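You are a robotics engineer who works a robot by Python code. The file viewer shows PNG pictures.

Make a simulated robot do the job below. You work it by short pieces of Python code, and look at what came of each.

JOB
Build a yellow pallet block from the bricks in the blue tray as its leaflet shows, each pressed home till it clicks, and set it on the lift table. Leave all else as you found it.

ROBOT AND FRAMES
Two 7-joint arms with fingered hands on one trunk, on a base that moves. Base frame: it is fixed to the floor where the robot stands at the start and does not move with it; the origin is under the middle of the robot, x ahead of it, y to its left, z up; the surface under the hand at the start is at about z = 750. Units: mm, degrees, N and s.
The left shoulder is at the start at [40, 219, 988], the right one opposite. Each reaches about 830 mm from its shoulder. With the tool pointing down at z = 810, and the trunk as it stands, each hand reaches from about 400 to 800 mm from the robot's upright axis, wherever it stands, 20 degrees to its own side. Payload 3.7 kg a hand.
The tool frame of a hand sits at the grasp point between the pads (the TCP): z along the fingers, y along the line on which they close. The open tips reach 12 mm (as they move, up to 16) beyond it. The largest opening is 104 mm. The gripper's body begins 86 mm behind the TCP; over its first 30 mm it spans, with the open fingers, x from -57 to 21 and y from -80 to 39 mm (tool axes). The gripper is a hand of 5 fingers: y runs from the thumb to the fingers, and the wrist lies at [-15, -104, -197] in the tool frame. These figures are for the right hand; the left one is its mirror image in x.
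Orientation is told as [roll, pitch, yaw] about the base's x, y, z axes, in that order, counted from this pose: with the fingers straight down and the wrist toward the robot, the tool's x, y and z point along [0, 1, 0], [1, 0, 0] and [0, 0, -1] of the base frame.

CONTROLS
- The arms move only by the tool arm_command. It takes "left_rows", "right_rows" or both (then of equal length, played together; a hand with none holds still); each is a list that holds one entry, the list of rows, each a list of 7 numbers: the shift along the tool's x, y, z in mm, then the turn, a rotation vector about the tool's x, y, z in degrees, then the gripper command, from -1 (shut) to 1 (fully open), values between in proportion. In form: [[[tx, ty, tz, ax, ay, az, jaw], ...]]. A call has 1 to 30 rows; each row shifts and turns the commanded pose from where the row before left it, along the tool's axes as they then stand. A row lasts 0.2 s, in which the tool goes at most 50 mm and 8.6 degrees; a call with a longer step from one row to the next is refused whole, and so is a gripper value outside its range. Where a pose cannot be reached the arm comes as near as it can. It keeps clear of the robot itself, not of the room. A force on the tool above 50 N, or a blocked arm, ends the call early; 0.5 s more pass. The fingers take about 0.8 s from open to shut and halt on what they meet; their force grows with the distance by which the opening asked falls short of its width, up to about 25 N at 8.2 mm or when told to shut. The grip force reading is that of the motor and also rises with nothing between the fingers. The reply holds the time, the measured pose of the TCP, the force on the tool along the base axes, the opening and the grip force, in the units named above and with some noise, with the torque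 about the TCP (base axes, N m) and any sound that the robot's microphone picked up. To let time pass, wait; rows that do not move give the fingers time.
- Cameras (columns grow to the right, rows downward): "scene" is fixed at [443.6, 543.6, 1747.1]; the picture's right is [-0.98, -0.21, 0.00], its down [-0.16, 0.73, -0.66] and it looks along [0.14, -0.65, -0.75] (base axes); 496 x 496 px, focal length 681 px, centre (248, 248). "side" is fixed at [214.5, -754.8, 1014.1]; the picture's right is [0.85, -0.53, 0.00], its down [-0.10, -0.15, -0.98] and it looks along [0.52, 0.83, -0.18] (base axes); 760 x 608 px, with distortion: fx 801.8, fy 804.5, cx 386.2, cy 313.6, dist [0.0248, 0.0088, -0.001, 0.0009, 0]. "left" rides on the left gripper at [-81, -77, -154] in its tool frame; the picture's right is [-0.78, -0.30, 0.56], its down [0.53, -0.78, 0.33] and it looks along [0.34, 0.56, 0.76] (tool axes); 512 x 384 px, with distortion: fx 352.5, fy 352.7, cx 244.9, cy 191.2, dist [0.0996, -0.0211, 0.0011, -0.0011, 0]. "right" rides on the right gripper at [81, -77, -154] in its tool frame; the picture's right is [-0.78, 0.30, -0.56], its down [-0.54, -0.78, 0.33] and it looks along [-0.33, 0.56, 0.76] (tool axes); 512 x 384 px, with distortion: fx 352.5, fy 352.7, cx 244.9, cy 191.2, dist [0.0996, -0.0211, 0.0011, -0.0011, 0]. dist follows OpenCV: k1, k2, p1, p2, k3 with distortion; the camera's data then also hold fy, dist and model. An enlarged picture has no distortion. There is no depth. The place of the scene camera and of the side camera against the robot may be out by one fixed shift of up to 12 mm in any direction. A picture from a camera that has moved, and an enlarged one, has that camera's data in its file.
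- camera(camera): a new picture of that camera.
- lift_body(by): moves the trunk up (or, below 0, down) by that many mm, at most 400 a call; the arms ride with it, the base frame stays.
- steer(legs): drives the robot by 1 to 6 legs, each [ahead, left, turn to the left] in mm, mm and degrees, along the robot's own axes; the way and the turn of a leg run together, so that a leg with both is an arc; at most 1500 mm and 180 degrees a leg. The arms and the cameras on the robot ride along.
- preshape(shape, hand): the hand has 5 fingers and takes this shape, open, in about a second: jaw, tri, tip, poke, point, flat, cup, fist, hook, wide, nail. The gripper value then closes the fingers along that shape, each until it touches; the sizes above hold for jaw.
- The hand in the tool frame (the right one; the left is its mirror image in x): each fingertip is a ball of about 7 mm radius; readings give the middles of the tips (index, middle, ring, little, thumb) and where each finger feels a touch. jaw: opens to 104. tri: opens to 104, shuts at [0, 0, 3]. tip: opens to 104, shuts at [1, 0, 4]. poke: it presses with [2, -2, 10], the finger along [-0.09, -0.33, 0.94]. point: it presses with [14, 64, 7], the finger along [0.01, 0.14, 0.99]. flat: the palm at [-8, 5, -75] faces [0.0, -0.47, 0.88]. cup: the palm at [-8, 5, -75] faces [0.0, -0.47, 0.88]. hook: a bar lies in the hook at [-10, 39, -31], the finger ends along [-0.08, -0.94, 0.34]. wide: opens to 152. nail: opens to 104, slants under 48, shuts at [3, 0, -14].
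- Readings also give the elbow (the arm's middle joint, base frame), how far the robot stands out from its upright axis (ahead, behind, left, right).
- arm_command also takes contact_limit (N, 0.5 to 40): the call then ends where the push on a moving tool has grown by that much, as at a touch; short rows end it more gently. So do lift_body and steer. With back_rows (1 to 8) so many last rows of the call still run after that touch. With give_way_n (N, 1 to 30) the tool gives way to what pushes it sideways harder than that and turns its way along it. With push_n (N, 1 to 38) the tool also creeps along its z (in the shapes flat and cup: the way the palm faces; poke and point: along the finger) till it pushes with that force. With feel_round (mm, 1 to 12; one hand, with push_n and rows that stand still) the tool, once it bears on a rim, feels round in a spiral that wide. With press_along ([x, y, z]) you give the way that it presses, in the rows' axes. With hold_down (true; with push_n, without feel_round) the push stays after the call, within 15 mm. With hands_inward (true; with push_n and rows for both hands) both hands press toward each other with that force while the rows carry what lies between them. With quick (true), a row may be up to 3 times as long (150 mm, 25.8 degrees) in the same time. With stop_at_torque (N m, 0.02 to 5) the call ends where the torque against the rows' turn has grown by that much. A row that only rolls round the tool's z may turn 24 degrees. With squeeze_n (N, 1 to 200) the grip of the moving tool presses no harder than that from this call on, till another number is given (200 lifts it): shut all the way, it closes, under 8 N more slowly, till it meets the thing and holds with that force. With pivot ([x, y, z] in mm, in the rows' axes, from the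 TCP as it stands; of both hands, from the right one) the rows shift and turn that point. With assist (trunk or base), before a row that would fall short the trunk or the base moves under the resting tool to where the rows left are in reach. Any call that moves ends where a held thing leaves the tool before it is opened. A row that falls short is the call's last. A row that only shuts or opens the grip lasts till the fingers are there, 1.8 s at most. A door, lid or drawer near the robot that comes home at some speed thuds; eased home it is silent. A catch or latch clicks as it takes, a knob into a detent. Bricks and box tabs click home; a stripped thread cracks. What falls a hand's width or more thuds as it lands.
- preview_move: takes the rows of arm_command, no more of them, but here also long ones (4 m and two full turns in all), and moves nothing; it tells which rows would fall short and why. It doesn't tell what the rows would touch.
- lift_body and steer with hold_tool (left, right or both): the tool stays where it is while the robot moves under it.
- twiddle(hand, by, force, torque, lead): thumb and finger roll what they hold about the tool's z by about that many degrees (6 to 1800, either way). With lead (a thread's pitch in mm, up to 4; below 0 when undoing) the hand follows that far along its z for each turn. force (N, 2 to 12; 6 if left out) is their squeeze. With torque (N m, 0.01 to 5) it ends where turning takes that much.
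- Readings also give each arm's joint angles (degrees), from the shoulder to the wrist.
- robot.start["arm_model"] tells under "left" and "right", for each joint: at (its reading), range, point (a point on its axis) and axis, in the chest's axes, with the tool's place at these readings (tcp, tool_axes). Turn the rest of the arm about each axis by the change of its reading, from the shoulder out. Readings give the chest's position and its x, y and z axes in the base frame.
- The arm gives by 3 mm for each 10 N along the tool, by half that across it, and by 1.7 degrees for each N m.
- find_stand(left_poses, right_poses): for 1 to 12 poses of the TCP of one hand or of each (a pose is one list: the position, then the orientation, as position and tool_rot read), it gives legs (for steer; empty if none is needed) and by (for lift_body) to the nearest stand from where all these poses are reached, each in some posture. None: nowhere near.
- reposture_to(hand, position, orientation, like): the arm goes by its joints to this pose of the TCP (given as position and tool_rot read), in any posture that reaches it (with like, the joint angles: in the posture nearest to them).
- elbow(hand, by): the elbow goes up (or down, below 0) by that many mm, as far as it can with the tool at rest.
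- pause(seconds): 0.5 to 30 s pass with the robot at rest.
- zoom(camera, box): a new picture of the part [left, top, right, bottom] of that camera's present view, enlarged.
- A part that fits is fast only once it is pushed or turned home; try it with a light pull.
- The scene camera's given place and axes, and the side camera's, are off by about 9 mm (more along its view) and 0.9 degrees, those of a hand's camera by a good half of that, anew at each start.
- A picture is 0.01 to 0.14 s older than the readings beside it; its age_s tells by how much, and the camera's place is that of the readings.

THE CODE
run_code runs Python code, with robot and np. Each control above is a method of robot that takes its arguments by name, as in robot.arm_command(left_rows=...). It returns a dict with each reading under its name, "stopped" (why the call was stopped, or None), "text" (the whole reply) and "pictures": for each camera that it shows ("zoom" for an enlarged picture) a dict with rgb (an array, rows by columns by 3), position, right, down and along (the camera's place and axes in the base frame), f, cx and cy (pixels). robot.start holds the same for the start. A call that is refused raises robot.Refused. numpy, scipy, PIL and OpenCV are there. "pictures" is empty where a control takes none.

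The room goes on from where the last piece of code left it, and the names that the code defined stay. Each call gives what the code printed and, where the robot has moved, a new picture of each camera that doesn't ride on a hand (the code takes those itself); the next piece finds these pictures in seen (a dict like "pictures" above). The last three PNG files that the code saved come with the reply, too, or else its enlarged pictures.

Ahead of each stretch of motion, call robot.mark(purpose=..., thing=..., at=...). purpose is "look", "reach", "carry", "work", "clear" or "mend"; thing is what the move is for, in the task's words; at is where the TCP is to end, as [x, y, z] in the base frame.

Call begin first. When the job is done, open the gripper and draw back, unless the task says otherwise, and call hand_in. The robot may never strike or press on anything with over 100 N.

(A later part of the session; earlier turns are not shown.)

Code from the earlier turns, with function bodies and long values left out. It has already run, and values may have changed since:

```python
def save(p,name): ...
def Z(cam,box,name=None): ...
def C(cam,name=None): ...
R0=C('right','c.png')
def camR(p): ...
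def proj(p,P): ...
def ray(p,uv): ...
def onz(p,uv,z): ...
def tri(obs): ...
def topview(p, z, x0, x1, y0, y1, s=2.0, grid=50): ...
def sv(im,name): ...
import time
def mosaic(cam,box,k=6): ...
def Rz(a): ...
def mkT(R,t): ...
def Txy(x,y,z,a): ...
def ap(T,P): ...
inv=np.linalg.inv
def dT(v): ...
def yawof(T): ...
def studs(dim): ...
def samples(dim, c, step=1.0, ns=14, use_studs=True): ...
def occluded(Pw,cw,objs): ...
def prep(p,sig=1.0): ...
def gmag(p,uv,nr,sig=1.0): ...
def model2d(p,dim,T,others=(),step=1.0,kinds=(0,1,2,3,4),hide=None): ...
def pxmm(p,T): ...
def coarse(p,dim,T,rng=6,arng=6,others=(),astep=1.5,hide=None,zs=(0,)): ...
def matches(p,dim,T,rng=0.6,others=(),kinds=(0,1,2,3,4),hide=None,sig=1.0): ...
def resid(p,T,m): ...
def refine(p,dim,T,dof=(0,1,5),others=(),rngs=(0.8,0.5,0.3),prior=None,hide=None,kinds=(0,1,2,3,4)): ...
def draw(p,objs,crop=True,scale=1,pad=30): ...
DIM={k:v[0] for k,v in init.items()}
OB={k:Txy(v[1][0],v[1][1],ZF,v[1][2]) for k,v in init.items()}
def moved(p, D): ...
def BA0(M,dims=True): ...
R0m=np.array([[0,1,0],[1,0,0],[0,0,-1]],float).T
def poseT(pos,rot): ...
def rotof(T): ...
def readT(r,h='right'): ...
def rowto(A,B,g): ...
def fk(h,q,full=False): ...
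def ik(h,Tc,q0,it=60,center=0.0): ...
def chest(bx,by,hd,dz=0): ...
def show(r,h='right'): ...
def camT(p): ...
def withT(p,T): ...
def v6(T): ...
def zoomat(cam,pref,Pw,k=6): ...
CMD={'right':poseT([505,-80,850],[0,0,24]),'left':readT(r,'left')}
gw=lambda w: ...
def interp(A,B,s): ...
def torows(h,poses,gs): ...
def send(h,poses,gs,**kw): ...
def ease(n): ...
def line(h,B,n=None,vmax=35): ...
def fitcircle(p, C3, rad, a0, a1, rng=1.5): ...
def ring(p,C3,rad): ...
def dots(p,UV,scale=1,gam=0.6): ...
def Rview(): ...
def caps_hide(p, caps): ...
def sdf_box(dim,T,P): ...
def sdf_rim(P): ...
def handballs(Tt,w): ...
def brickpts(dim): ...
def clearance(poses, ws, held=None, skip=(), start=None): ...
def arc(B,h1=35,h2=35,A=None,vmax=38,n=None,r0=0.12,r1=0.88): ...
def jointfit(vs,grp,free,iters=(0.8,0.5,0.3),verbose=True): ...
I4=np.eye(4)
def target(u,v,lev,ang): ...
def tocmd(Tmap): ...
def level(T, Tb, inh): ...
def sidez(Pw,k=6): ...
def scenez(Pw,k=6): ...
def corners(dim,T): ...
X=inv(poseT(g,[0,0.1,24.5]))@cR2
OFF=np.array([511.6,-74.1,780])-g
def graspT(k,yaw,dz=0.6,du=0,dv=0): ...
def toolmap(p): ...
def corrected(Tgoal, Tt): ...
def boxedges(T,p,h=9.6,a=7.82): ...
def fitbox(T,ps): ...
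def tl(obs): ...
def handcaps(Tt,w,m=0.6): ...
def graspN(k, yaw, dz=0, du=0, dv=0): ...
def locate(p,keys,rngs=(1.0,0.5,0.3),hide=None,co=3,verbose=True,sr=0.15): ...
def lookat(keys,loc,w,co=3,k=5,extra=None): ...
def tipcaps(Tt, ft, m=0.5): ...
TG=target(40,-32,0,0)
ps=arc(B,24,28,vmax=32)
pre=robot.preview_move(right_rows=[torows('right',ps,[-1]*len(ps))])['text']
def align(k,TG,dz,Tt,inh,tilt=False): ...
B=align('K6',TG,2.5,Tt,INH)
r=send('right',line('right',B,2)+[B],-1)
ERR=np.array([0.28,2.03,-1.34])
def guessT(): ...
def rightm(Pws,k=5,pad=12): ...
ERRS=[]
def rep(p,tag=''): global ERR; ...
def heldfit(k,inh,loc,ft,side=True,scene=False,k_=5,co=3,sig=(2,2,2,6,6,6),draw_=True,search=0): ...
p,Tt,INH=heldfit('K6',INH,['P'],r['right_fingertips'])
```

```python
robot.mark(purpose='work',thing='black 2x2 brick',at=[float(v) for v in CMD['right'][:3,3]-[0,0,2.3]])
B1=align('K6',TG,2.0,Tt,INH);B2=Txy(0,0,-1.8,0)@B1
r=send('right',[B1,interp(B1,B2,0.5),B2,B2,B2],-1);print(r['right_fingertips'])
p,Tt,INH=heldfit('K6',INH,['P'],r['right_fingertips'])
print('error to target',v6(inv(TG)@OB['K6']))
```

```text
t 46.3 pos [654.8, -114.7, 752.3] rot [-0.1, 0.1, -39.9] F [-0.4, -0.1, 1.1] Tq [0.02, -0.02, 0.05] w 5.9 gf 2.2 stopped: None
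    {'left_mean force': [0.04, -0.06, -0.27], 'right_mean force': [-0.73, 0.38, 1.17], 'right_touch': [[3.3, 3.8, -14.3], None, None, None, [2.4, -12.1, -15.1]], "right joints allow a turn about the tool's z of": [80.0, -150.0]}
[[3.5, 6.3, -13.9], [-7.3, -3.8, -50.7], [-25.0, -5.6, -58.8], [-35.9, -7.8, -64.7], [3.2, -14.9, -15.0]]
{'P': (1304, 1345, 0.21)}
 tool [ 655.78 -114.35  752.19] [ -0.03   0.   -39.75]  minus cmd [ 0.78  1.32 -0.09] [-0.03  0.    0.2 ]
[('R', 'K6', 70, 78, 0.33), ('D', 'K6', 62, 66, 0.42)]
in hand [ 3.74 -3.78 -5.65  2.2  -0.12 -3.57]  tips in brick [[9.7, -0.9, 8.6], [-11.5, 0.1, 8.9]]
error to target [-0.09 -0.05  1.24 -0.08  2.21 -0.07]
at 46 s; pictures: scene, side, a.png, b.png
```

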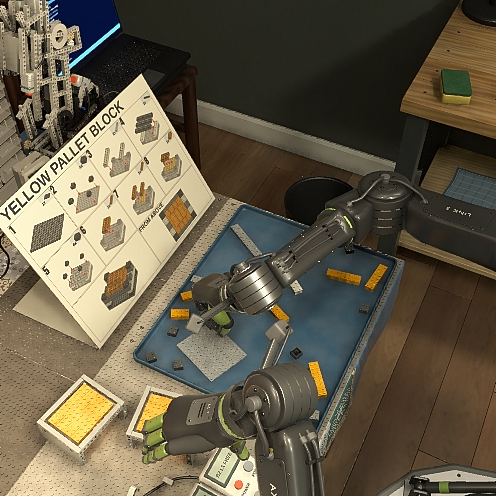

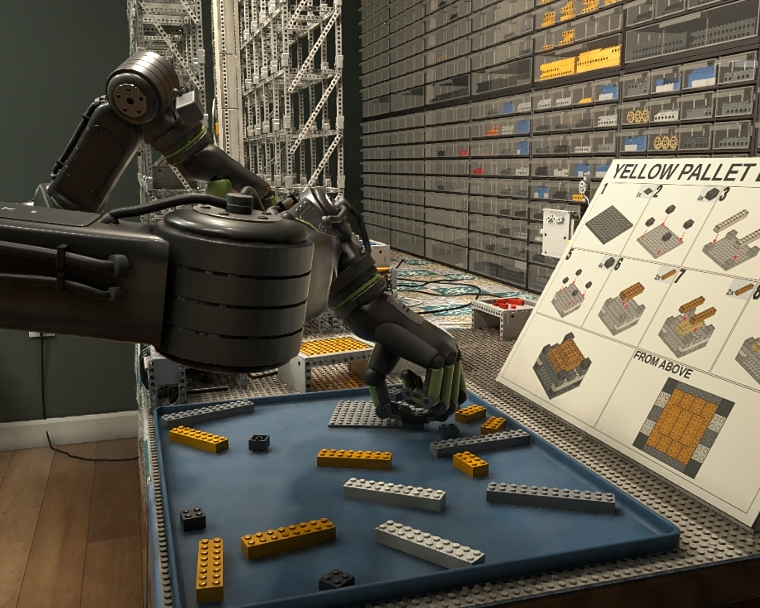

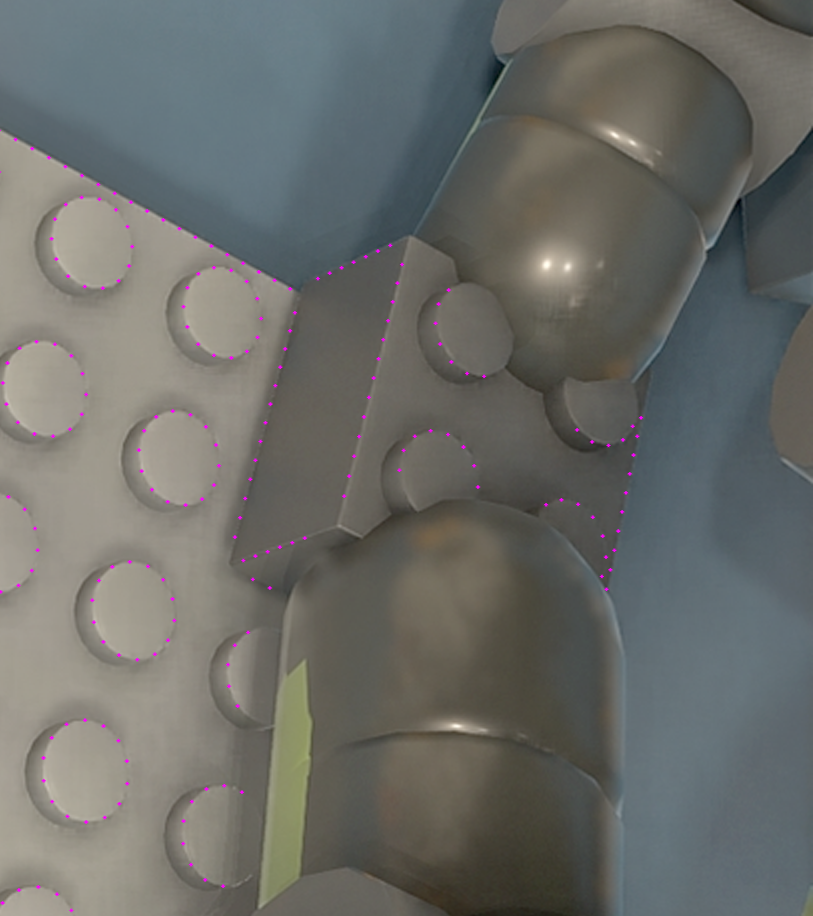

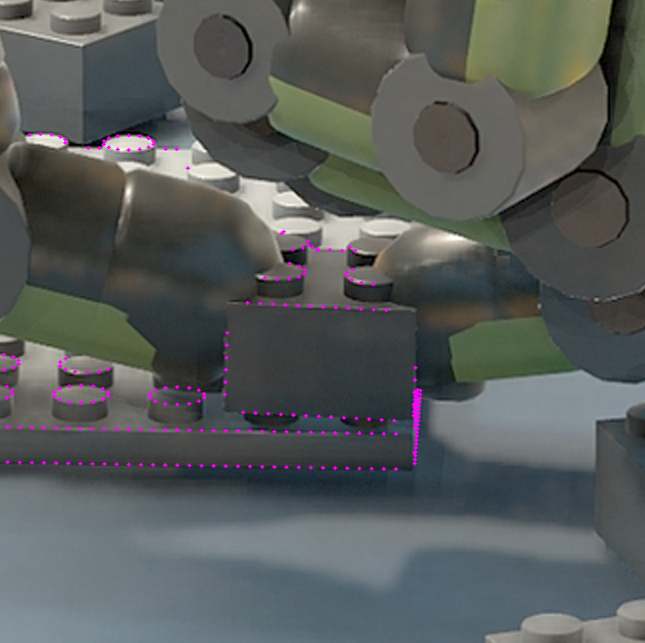

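```python
B=CMD['right']
r=send('right',[B]*5,-1,push_n=7);print(r['right_fingertips']);print(r['text'][-700:])
pd=sidez(OB['K6'][:3,3]);im=dots(pd,np.zeros((0,2)),3);u=proj(pd,OB['K6'][:3,3])[0]*3;sv(im[int(u[1])-450:int(u[1])+250,max(0,int(u[0])-600):int(u[0])+500],'c.png')
p,Tt,INH=heldfit('K6',INH,['P'],r['right_fingertips'],draw_=False)
print('error to target',v6(inv(TG)@OB['K6']))
```

```text
t 47.5 pos [653.4, -113.7, 751.7] rot [0.1, 0.1, -39.8] F [-0.4, -0.5, 5.7] Tq [0.04, 0.04, -0.02] w 6.1 gf 2.0 stopped: None
    {'left_mean force': [0.35, -0.02, 0.05], 'right_mean force': [-1.26, -0.47, 4.5], 'right_touch': [[4.0, 3.1, -13.4], None, None, None, [2.3, -11.1, -13.2]], "right joints allow a turn about the tool's z of": [80.0, -150.0]}
[[4.1, 7.0, -14.0], [-7.3, -3.8, -50.7], [-25.0, -5.6, -58.8], [-35.9, -7.8, -64.7], [3.5, -13.9, -16.1]]
.5]
right_ft_torque: [0.04, 0.04, -0.02]
right_gripper_width: 6.1
right_gripper_force: 2.0
right_shape: nail
right_fingertips: [[4.1, 7.0, -14.0], [-7.3, -3.8, -50.7], [-25.0, -5.6, -58.8], [-35.9, -7.8, -64.7], [3.5, -13.9, -16.1]]
right_touch: [[4.0, 3.1, -13.4], -, -, -, [2.3, -11.1, -13.2]]
right_joint angles: [80.2, 27.3, -82.5, 85.9, 44.2, -96.5, 95.0]
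right_elbow: [391.7, -294.7, 938.8]
right joints allow a turn about the tool's z of: [80.0, -150.0]
trunk travel left (down, up): [-226.0, 246.0]
robot x, y, heading: [63.9, 52.0, 0.0]
stands out: [636.0, 428.0, 421.0, 416.0]
chest position: [65.6, 49.4, 986.6]
chest axes: [[1.0, 0.0, -0.0013], [0.0, 1.0, -0.0001], [0.0013, 0.0001, 1.0]]
{'P': (1331, 1367, 0.24)}
 tool [ 655.51 -114.15  750.34] [  0.06  -0.04 -39.74]  minus cmd [ 0.51  1.52 -1.95] [ 0.06 -0.04  0.21]
[('R', 'K6', 42, 77, 0.55), ('D', 'K6', 31, 58, 0.31)]
in hand [ 3.46 -3.3  -6.34  3.58 -0.53 -1.86]  tips in brick [[9.8, 0.2, 8.3], [-11.2, 0.3, 9.1]]
error to target [ 0.03 -0.36  0.08 -0.36  3.56 -1.77]
at 48 s; pictures: scene, side, c.png
```

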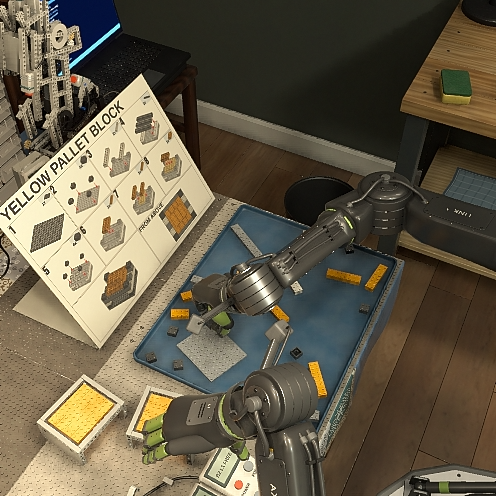

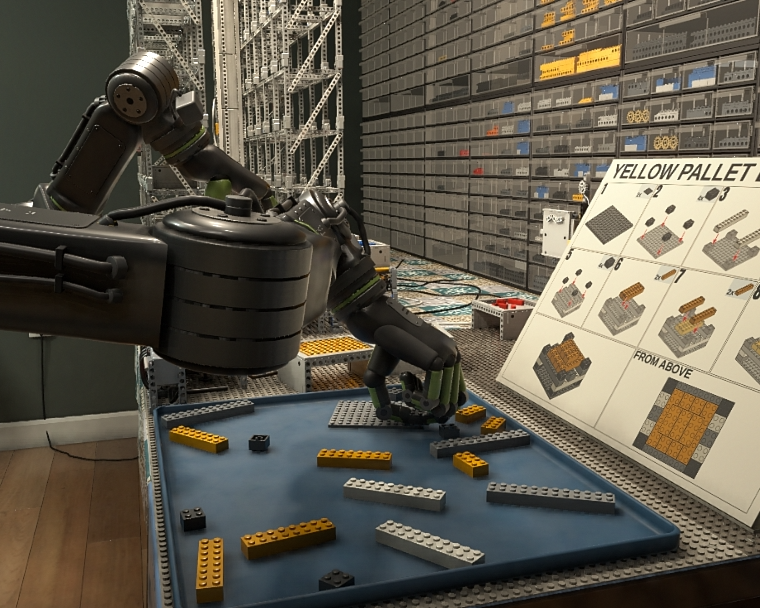

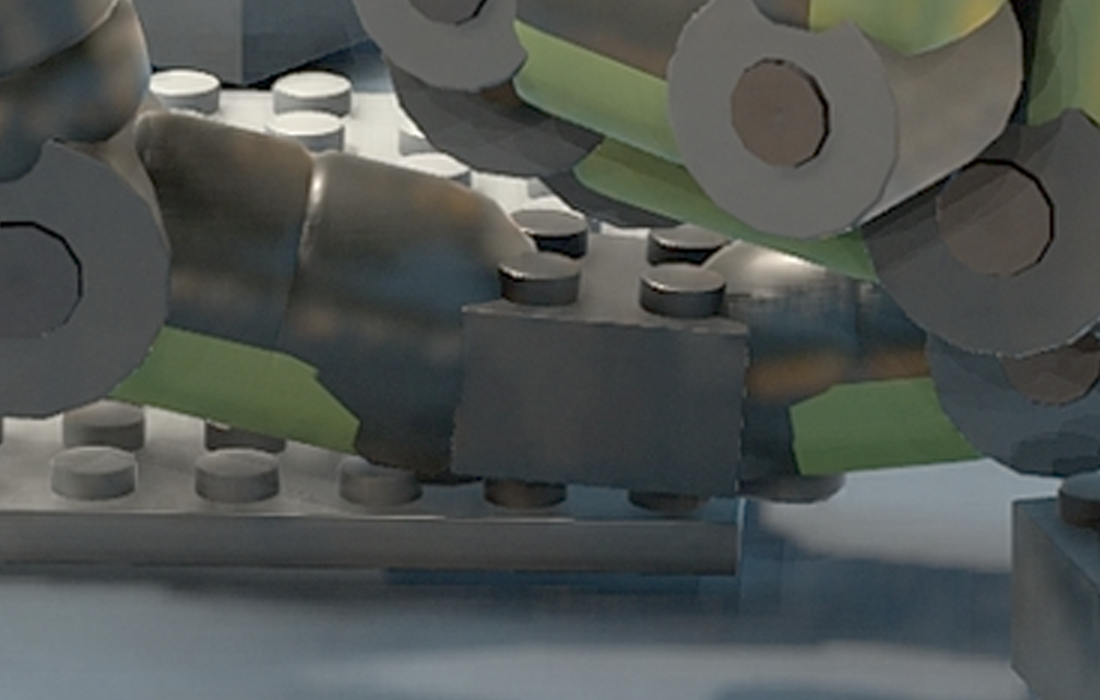

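```python
g0=TG@dT(np.array([-0.09,-0.05,1.3,0,3,0]))
p,Tt,INH=heldfit('K6',inv(guessT())@g0,['P'],r['right_fingertips'])
print('error to target',v6(inv(TG)@OB['K6']))
T,m=refine(pd,DIM['P'],OB['P'],dof=(0,1,2,5),prior=[1,1,1,1,1,1],hide=caps_hide(pd,tipcaps(Tt,r['right_fingertips'])));print('plate by side camera',v6(inv(OB['P'])@T))
```

```text
{'P': (1326, 1354, 0.23)}
 tool [ 655.51 -114.15  750.32] [  0.07  -0.02 -39.74]  minus cmd [ 0.51  1.52 -1.97] [ 0.07 -0.02  0.21]
[('R', 'K6', 79, 84, 0.25), ('D', 'K6', 52, 58, 0.48)]
in hand [ 3.5  -3.24 -7.98  3.99 -0.38 -2.88]  tips in brick [[9.8, 0.1, 6.7], [-11.2, 0.5, 7.4]]
error to target [ 0.1  -0.33  1.71 -0.19  3.98 -0.75]
plate by side camera [-0.07 -0.   -0.06  0.    0.   -0.17]
at 48 s; pictures: a.png, b.png
```

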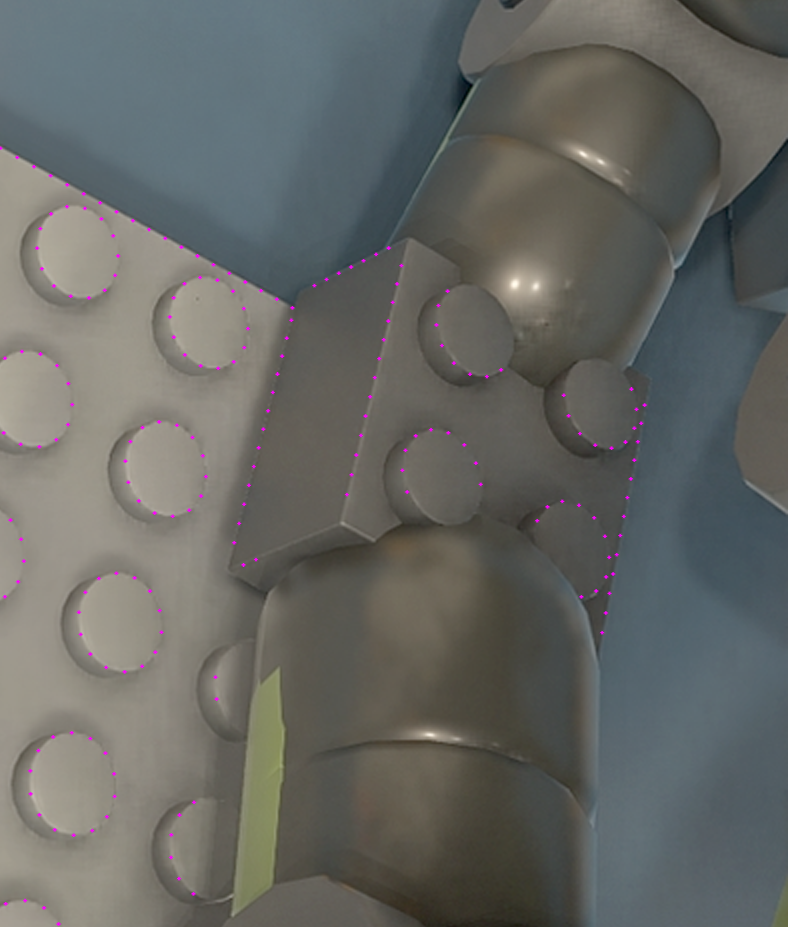

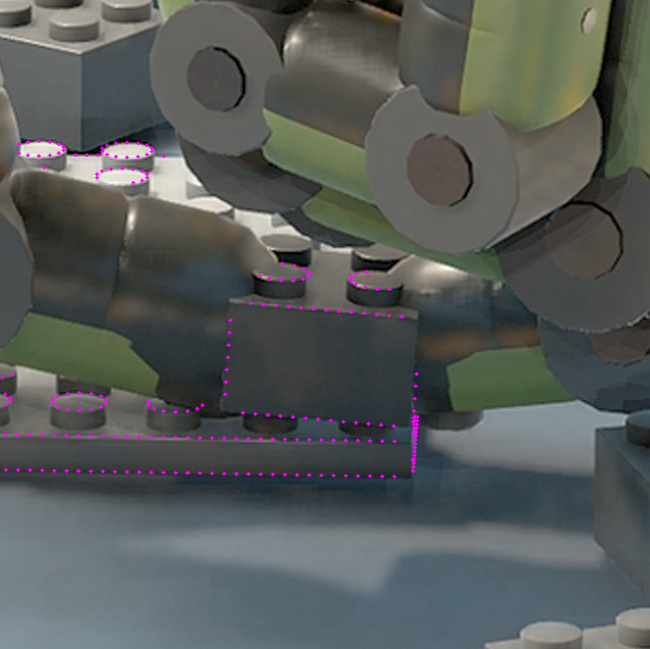

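```python
CMD['right']=Txy(0,0,-2.2,0)@CMD['right']
A=CMD['right']
robot.mark(purpose='clear',thing='black 2x2 brick',at=[float(v) for v in A[:3,3]+[0,0,18]])
r=send('right',[Txy(0,0,1.5,0)@A,Txy(0,0,2.6,0)@A,Txy(0,0,3.2,0)@A,Txy(0,0,9,0)@A,Txy(0,0,18,0)@A],[-1,gw(24),gw(24),gw(24),gw(24)]);print(r['right_fingertips'])
ERR=np.array([0.5,1.7,-1.3])
g0=TG@dT(np.array([0,0,1.7,0,0,0]))
p,Tt,_=heldfit('K6',inv(guessT())@g0,['P'],r['right_fingertips'],search=3,co=4)
print('error to target',v6(inv(TG)@OB['K6']))
```

```text
t 48.9 pos [654.9, -113.6, 765.4] rot [0.0, 0.1, -39.8] F [0.7, -1.2, -0.7] Tq [0.0, 0.01, 0.03] w 24.4 gf 0.1 stopped: None
    {"right joints allow a turn about the tool's z of": [80.0, -150.0]}
[[2.6, 19.0, -14.6], [-8.9, -4.6, -46.7], [-25.0, -7.2, -54.9], [-35.8, -8.0, -62.0], [1.7, -19.9, -15.2]]
{'P': (1341, 1440, 0.21)}
 tool [ 656.84 -113.98  765.3 ] [ -0.    -0.01 -39.69]  minus cmd [ 1.84  1.69 -2.79] [-0.   -0.01  0.26]
[('R', 'K6', 116, 123, 0.42), ('D', 'K6', 52, 136, 0.88)]
in hand [ 1.62 -0.98  8.29 -0.1  -0.19 -6.36]  tips in brick [[20.0, -1.3, 22.9], [-18.8, 2.1, 23.5]]
error to target [ 3.21 -1.43  0.41 -0.19 -0.11  2.77]
at 49 s; pictures: scene, side, a.png, b.png
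```

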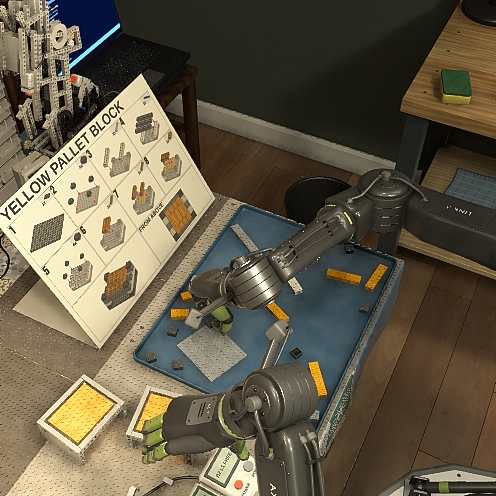

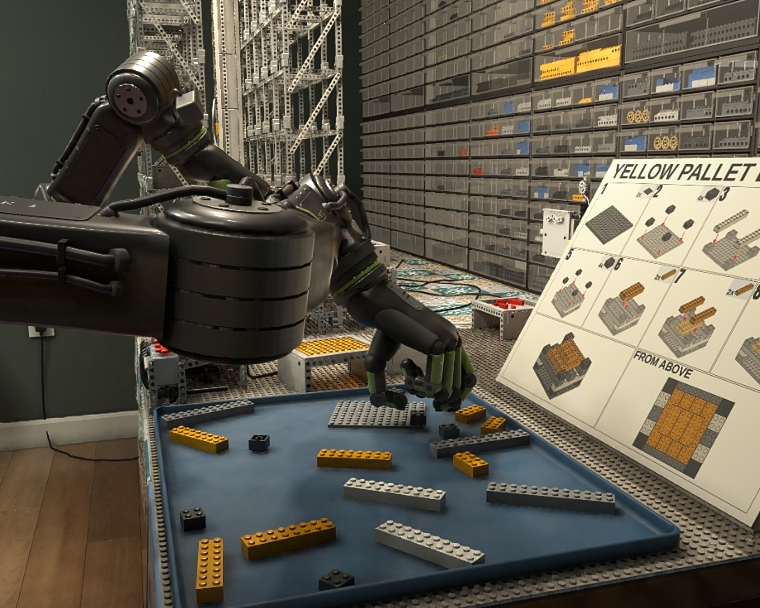

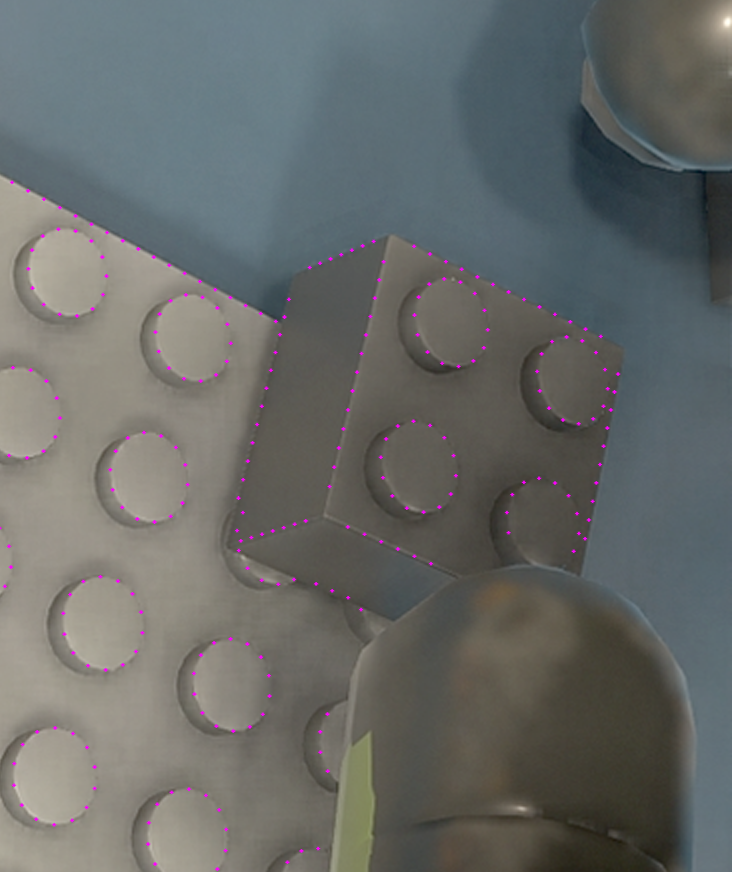

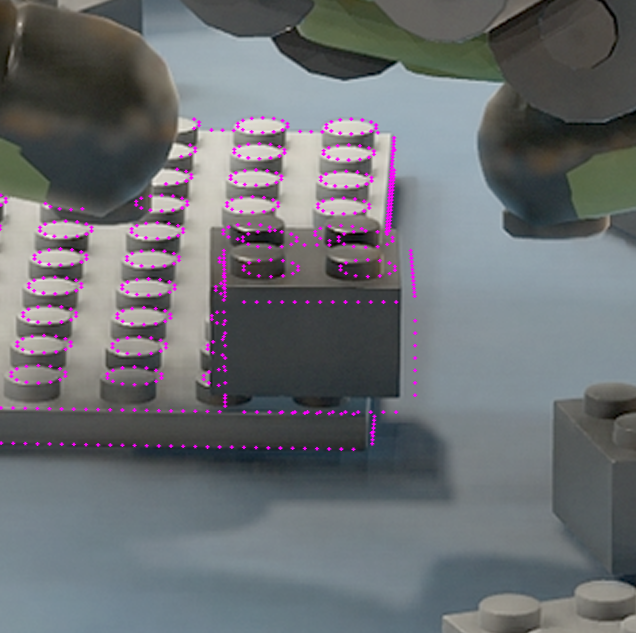

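```python
ASM={'P':I4.copy()}
def setasm(TP):
    for k,T in ASM.items(): OB[k]=TP@T
def asmparts(): return [(DIM[k],T) for k,T in ASM.items()]
def gscore(p,parts,T,others,hide,D,sig=2.0):
    # edge score of a rigid group under shifts D (world)
    sc=np.zeros(len(D));n=0;allo=[(d,T@Tr) for d,Tr in parts]
    for i,(d,Tr) in enumerate(parts):
        P,uv,nr,K=model2d(p,d,T@Tr,[o for j,o in enumerate(allo) if j!=i]+list(others),step=1.5,kinds=(0,1,2,3),hide=hide)
        if len(P)<3:continue
        if len(P)>400:j=np.random.default_rng(0).permutation(len(P))[:400];P,uv,nr,K=P[j],uv[j],nr[j],K[j]
        Pw=ap(T@Tr,P);J=np.stack([proj(p,Pw+e)-uv for e in np.eye(3)]);U=uv[None]+np.einsum('dk,knc->dnc',D,J)
        s=float(np.round(max(1.0,0.25*pxmm(p,T))*2)/2)
        sc+=(np.sqrt(gmag(p,U,np.broadcast_to(nr,U.shape),s))*np.where(K==3,0.5,1)).sum(1);n+=len(P)
    return sc,n
def grid(r,rz=0,st=0.35):
    g=np.arange(-r,r+0.01,st);g-=g.mean();gz=np.arange(-rz,rz+0.01,st);gz-=gz.mean()
    return np.array([[x,y,z] for x in g for y in g for z in gz])
def measure(k,guess,ft,held=True,rp=1.5,rb=(1.5,1.0),ab=3,co=3,cams_='DS',sig=(2,2,2,6,6,6),ap_=0,draw_=True,k_=5):
    """guess: in-hand pose if held, else pose in the plate's frame"""
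    Tt=guessT();TP=OB['P'].copy();parts=asmparts()
    Tb=(Tt@guess if held else TP@guess) if k else None
    P=np.concatenate([corners(d,TP@T) for d,T in parts]+([corners(DIM[k],Tb)] if k else []));ctr=(Tb[:3,3]*0.6+0.4*P.mean(0)) if k else P.mean(0)
    pr=rightm(P,k_);fx={}
    if 'D' in cams_: fx['D']=sidez(ctr)
    if 'S' in cams_: fx['S']=scenez(ctr)
    hd=caps_hide(pr,tipcaps(Tt,ft));hd2=caps_hide(pr,tipcaps(Tt,ft,1.5)+[(ap(Tt,[-8,-10,-100]),ap(Tt,[-15,-104,-197]),45)])
    rest=[(DIM[j],OB[j]) for j in OB if j!=k and j not in ASM and np.linalg.norm(OB[j][:3,3]-TP[:3,3])<150]
    oth=rest+([(DIM[k],Tb)] if k else [])
    if rp:
        D=grid(rp);best=None
        for da in(np.arange(-ap_,ap_+0.01,0.7) if ap_ else [0]):
            T2=TP@Txy(0,0,0,da);sc=sum(gscore(p,parts,T2,oth,hd2,D)[0] for p in fx.values())
            if best is None or sc.max()>best[0]:best=(sc.max(),Txy(*D[sc.argmax()],0)@T2)
        TP=best[1]
    D=grid(co,1.05);sc,_=gscore(pr,parts,TP,oth,hd,D);sc-=0.004*sc.max()*D[:,2]**2
    pr=withT(pr,Txy(*(-D[sc.argmax()]),0)@camT(pr));T00=Tt.copy()
    vs=lambda pr,hd:[dict(p=pr,hide=hd,sig=[1.5,1.5,1.5,.15,.15,.25],tag='R',piv=toolmap(pr),skip=['rest'])]+[dict(p=p,hide=hd2,sig=[0]*6,tag=t,piv=I4,skip=['rest']) for t,p in fx.items()]
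    ps_,G,Dv,Ms=jointfit(vs(pr,hd),{'A':(parts,TP),'rest':(oth,I4)},{'A':[1,1,0,0,0,1]},iters=(1.0,0.5,0.3),verbose=not k)
    pr=ps_[0];TP=G['A'];Tt=toolmap(pr);hd=caps_hide(pr,tipcaps(Tt,ft));allp=[pr]+list(fx.values())
    print('plate moved',v6(inv(OB['P'])@TP)[[0,1,5]]);setasm(TP);Tt=rep(pr);inh=None
    if k:
        Tb=Tt@guess if held else TP@guess;o2=rest+[(d,TP@T) for d,T in parts]
        if rb[0]:
            D=grid(*rb);best=None
            for da in np.linspace(-ab,ab,5 if ab else 1):
                T2=Tb@Txy(0,0,0,da);sc=sum(gscore(p,[(DIM[k],I4)],T2,o2,hd,D)[0] for p in allp)
                if best is None or sc.max()>best[0]:best=(sc.max(),Txy(*D[sc.argmax()],0)@T2)
            Tb=best[1]
        v2=[dict(p=p,hide=hd,sig=[0]*6,tag=t,piv=I4,skip=['rest']) for t,p in zip(['R']+list(fx),allp)]
        ps_,G,Dv,Ms=jointfit(v2,{k:([(DIM[k],I4)],Tb),'rest':(o2,I4)},{k:sig},iters=(1.0,0.6,0.4,0.3))
        OB[k]=G[k];inh=inv(Tt)@G[k]
        print('in hand',v6(inh@mkT(R0m,[0,0,0])),' tips in brick',ap(inv(inh),np.array(ft)[[0,4]]).round(1).tolist())
    if draw_:
        ims=[];objs=[(d,TP@T) for d,T in parts]+([(DIM[k],OB[k])] if k else [])
        for p in allp:
            uv=np.concatenate([model2d(p,d,T,rest+[o for j,o in enumerate(objs) if j!=i],hide=hd)[1] for i,(d,T) in enumerate(objs)])
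            c=proj(p,corners(DIM[k],OB[k]) if k else P);pad=11*pxmm(p,TP);a=np.maximum(c.min(0)-pad,0);b=c.max(0)+pad;s=min(620/(b-a)[1],640/(b-a)[0]) if len(allp)>2 else min(760/(b-a)[1],900/(b-a)[0])
            im=dots(p,uv,s,0.7)[int(a[1]*s):int(b[1]*s),int(a[0]*s):int(b[0]*s)];ims.append(im)
        H=max(i.shape[0] for i in ims);sv(np.hstack([np.pad(i,((0,H-i.shape[0]),(0,6),(0,0))) for i in ims]),'a.png')
    return Tt,inh
def rel(u,v,lev,ang): return Txy(u,v,3.2+9.6*lev,ang)
RT=rel(40,-32,0,0)
t=time.time();Tt,_=measure('K6',RT@Txy(2.6,-0.5,1.7,2),r['right_fingertips'],held=False);print(time.time()-t)
print('error to target',v6(inv(OB['P']@RT)@OB['K6']))
```

```text
plate moved [-0.41 -0.23 -0.18]
 tool [ 656.2  -113.98  765.29] [  0.01  -0.01 -39.87]  minus cmd [ 1.2  1.7 -2.8] [ 0.01 -0.01  0.07]
[('R', 'K6', 123, 128, 0.32), ('D', 'K6', 131, 145, 0.27), ('S', 'K6', 107, 115, 0.29)]
in hand [ 2.27 -1.68  7.07  0.29  0.02 -6.3 ]  tips in brick [[20.5, -1.9, 21.8], [-18.3, 1.4, 22.2]]
22.951276063919067
error to target [ 2.56 -0.73  1.62  0.04  0.28  2.71]
at 49 s; pictures: a.png
```

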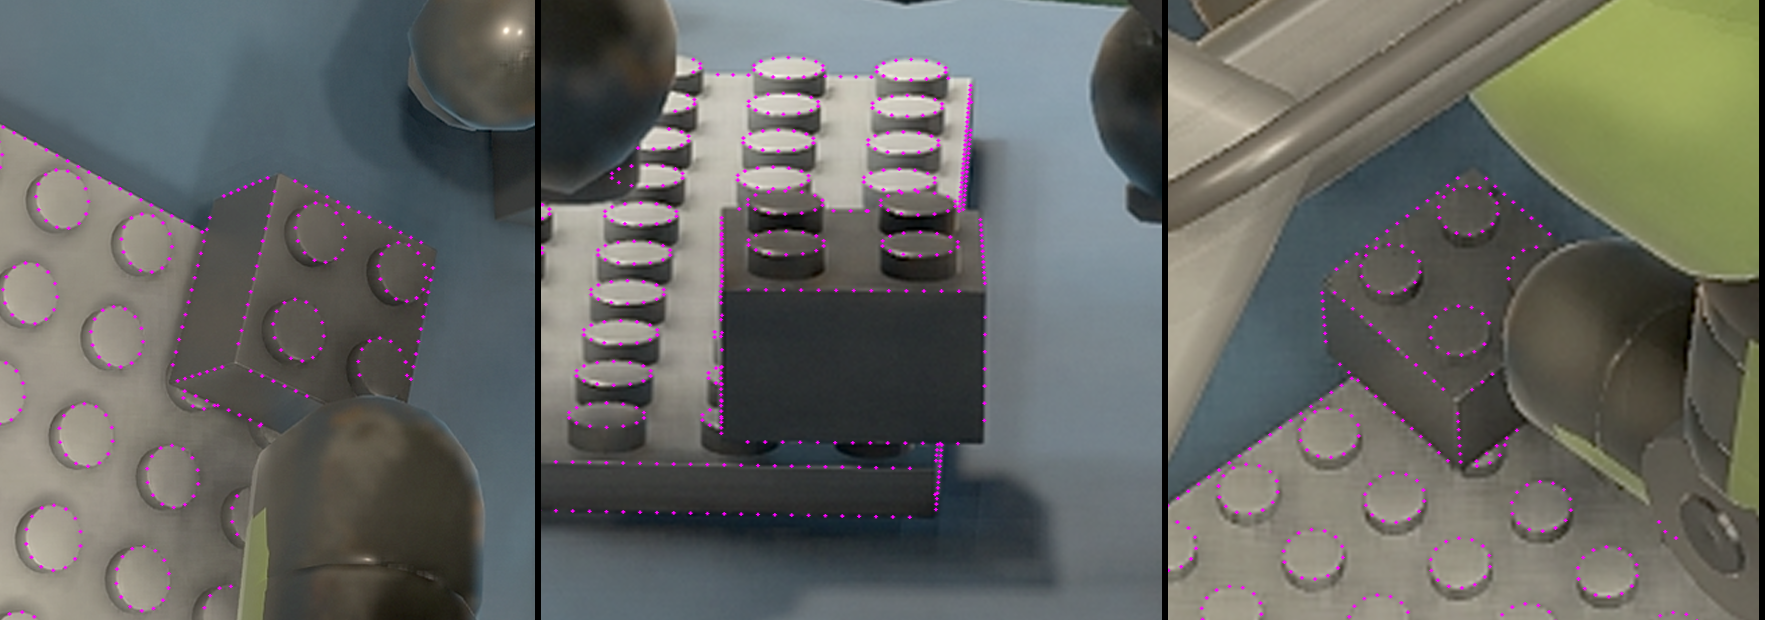

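```python
robot.mark(purpose='work',thing='black 2x2 brick',at=[float(v) for v in CMD['right'][:3,3]-[0,0,3]])
def over(k,h,du=0,dv=0,ang=0):
    # closed nail tips: nails h above the brick's stud tops
    T=OB[k];return poseT(T[:3,3]+[0,0,11.3-5.6+h],[0,0,yawof(T)+ang])@mkT(np.eye(3),[-3.2+du,dv,0])
B=corrected(over('K6',3.0),Tt)
r=send('right',[interp(CMD['right'],B,0.6),B,B],gw(1));print(r['right_fingertips'])
Tt,inh=measure('K6',inv(OB['P'])@OB['K6'],r['right_fingertips'],held=False,rp=0,rb=(0,0))
print('error to target',v6(inv(OB['P']@RT)@OB['K6']))
```

```text
t 50.0 pos [653.0, -115.4, 765.8] rot [-0.1, 0.2, -33.9] F [0.1, 0.4, 0.0] Tq [-0.02, -0.02, -0.01] w 4.5 gf 0.1 stopped: None
    {"right joints allow a turn about the tool's z of": [80.0, -150.0]}
[[4.2, 7.2, -12.7], [-8.9, -4.6, -46.7], [-25.0, -7.2, -54.9], [-35.8, -8.0, -62.0], [2.8, -12.0, -14.8]]
plate moved [ 0.01 -0.03 -0.03]
 tool [ 653.78 -113.78  766.27] [ -0.     0.07 -33.71]  minus cmd [ 0.38  1.74 -3.44] [ 0.01  0.06 -0.07]
[('R', 'K6', 85, 90, 0.32), ('D', 'K6', 127, 145, 0.29), ('S', 'K6', 17, 82, 0.44)]
in hand [ 3.63  0.68  8.07  0.26  0.25 -0.07]  tips in brick [[6.4, 0.7, 20.8], [-12.8, -0.7, 22.8]]
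error to target [ 2.54 -0.67  1.61  0.24  0.34  2.67]
at 50 s; pictures: scene, side, a.png
```

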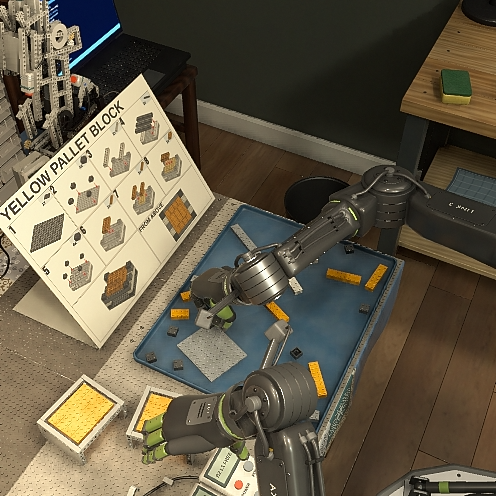

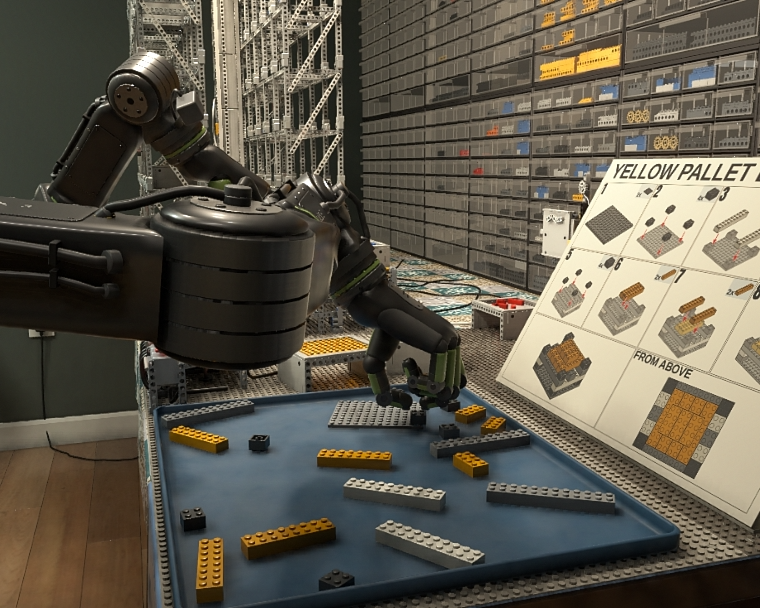

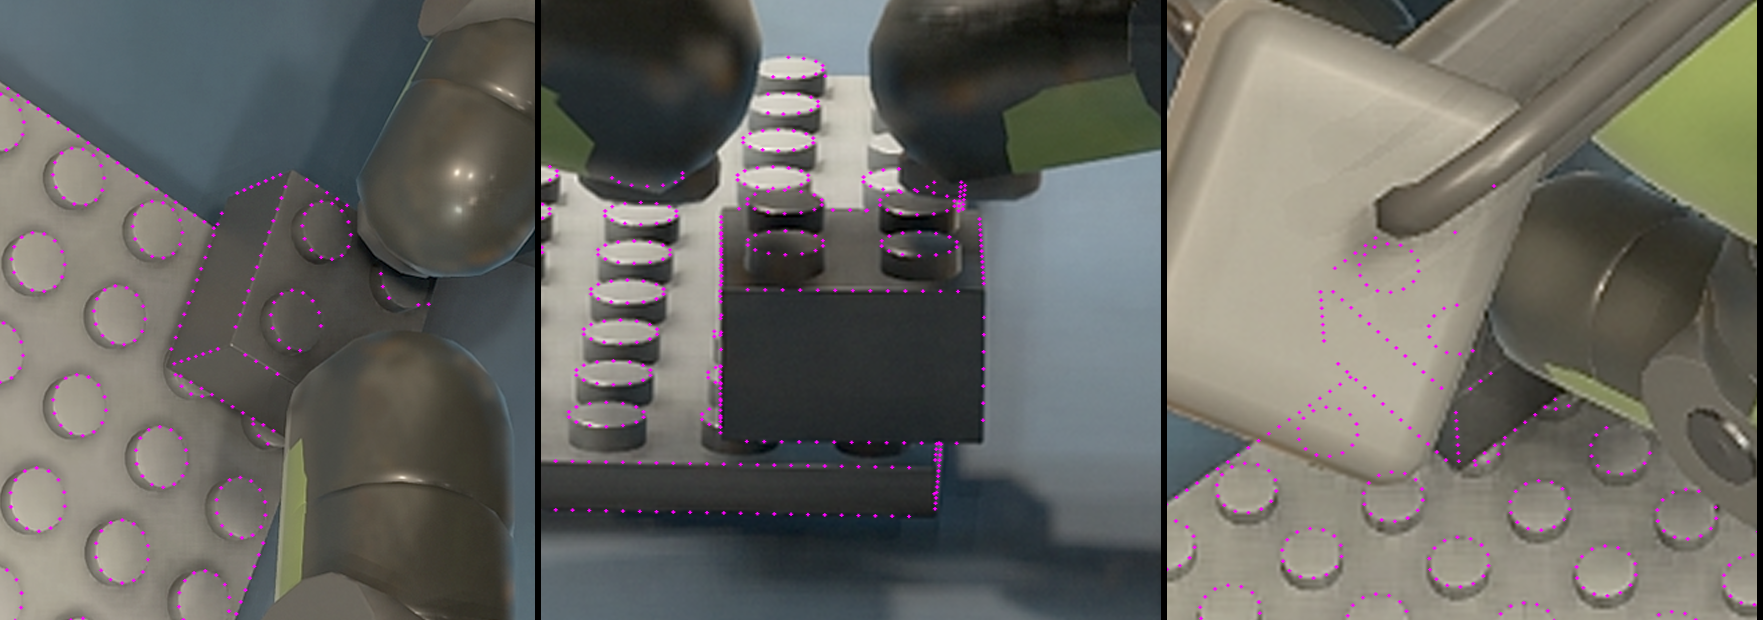

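```python
B=corrected(over('K6',0.8),Tt)
r=send('right',[B,B,B],gw(0.5));print(r['right_fingertips'])
Tt,inh=measure('K6',inv(OB['P'])@OB['K6'],r['right_fingertips'],held=False,rp=0,rb=(0,0),cams_='D')
print('error to target',v6(inv(OB['P']@RT)@OB['K6']))
```

```text
t 51.1 pos [652.7, -114.7, 766.1] rot [-0.1, 0.2, -33.9] F [-0.6, -0.5, 0.3] Tq [0.04, 0.01, 0.02] w 0.0 gf 1.6 stopped: None
    {'left_mean force': [0.21, -0.16, 0.11], 'right_mean force': [-0.14, -0.18, 0.05], "right joints allow a turn about the tool's z of": [80.0, -150.0]}
[[4.0, 3.9, -15.1], [-9.4, -4.2, -49.7], [-24.7, -7.3, -57.9], [-35.3, -7.7, -63.9], [2.2, -8.5, -15.4]]
plate moved [-0.02 -0.07 -0.02]
 tool [ 654.53 -113.98  764.98] [  0.     0.07 -33.79]  minus cmd [ 0.33  1.55 -3.16] [ 0.01  0.13 -0.22]
[('R', 'K6', 72, 74, 0.38), ('D', 'K6', 119, 140, 0.24)]
in hand [ 3.29 -0.09  6.75  0.43 -0.02 -0.15]  tips in brick [[3.8, 0.7, 21.9], [-8.6, -1.1, 22.1]]
error to target [ 2.54 -0.68  1.64 -0.03  0.5   2.69]
at 51 s; pictures: scene, side, a.png
```

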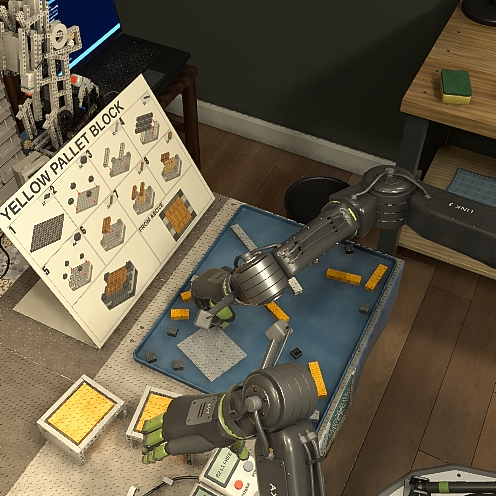

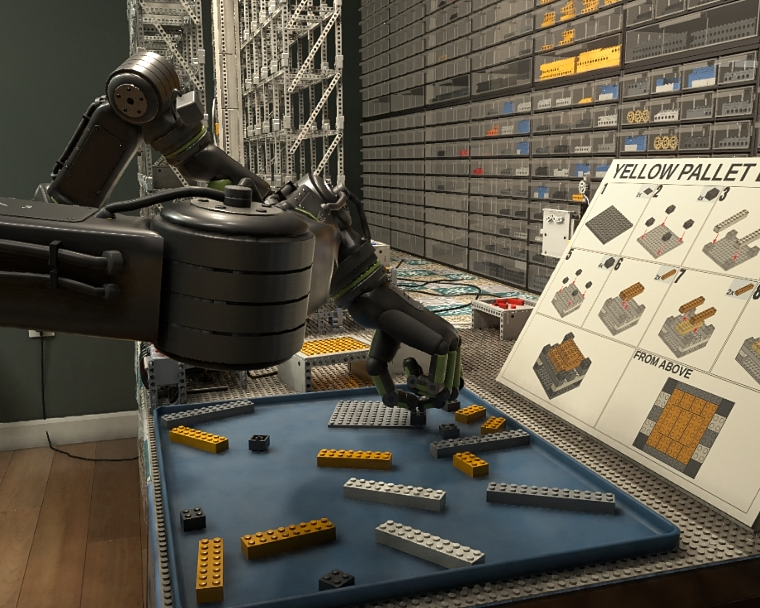

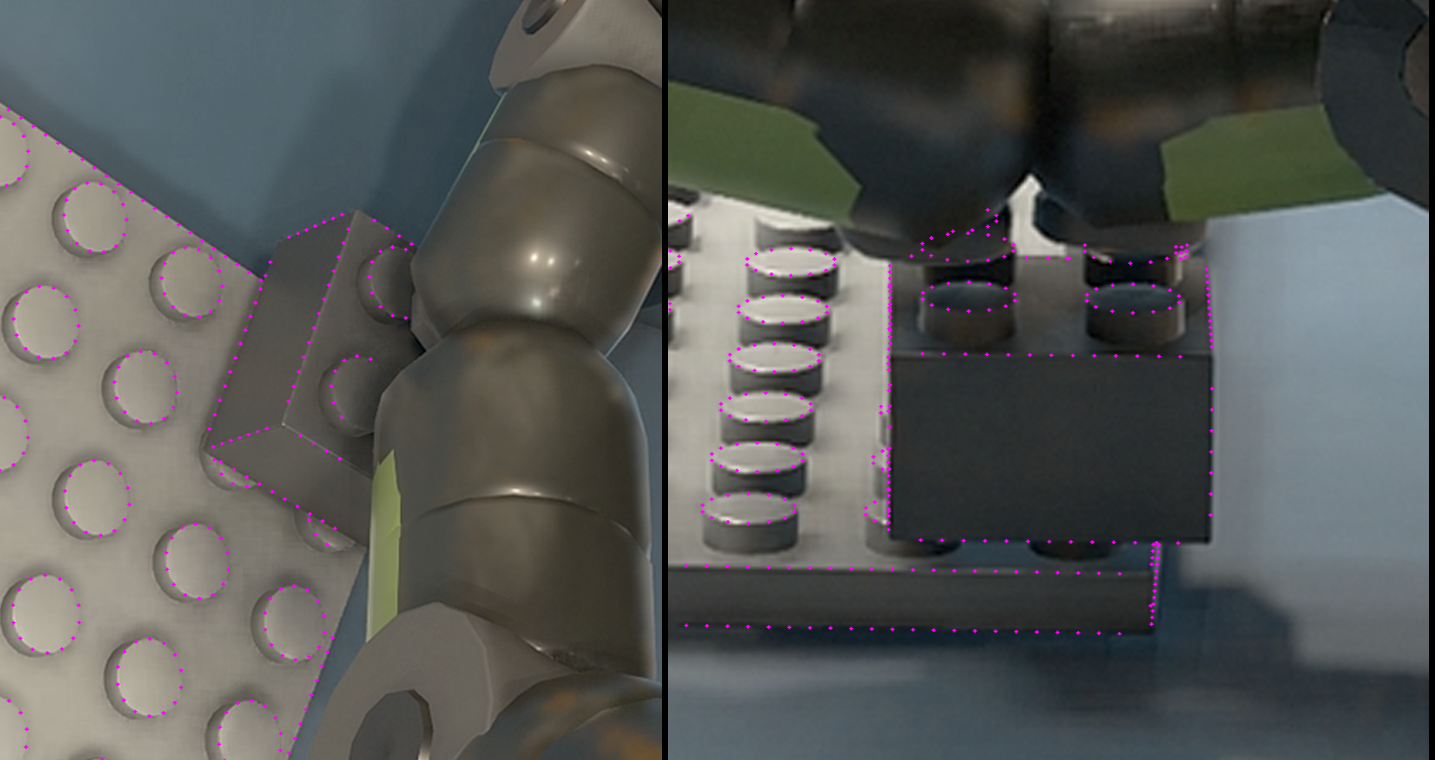

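```python
A=Txy(0,0,-2.2,0)@CMD['right']
Tgt=OB['P']@RT;Dm=Txy(*Tgt[:2,3],0,yawof(Tgt))@inv(Txy(*OB['K6'][:2,3],0,yawof(OB['K6'])))
B=tocmd(Dm@Txy(0,0,-2.2,0)@Tt);B=corrected(Dm@Txy(0,0,-2.2,0)@Tt,Tt)
r=send('right',[A,A,interp(A,B,0.35),interp(A,B,0.7),B,B,B],gw(0.5));print(r['right_fingertips'])
Tt,inh=measure('K6',RT@Txy(1.0,-0.3,1.4,1),r['right_fingertips'],held=False,rp=2,rb=(2,1),cams_='D')
print('error to target',v6(inv(OB['P']@RT)@OB['K6']))
```

```text
t 52.6 pos [651.5, -112.6, 763.5] rot [-0.2, 0.3, -36.1] F [-0.1, 0.7, 0.7] Tq [0.01, -0.02, 0.0] w 0.0 gf 1.5 stopped: None
    {'left_mean force': [0.6, -0.06, -0.51], 'right_mean force': [-0.17, -0.28, -0.07], "right joints allow a turn about the tool's z of": [80.0, -150.0]}
[[4.0, 2.2, -13.3], [-9.4, -2.9, -51.0], [-24.4, -7.4, -59.6], [-37.5, -7.6, -64.8], [2.2, -8.5, -15.4]]
plate moved [-0.    0.03  0.  ]
 tool [ 653.18 -112.27  763.48] [ -0.1    0.15 -36.15]  minus cmd [ 0.76  1.12 -2.46] [-0.09  0.21  0.11]
[('R', 'K6', 29, 61, 0.46), ('D', 'K6', 49, 119, 0.62)]
in hand [ 2.13 -1.29  4.93  2.25 -1.81 -4.65]  tips in brick [[2.9, 1.0, 18.4], [-8.0, 0.0, 20.0]]
error to target [-0.62 -1.29  1.96 -1.9   2.41  4.83]
at 53 s; pictures: scene, side, a.png
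```

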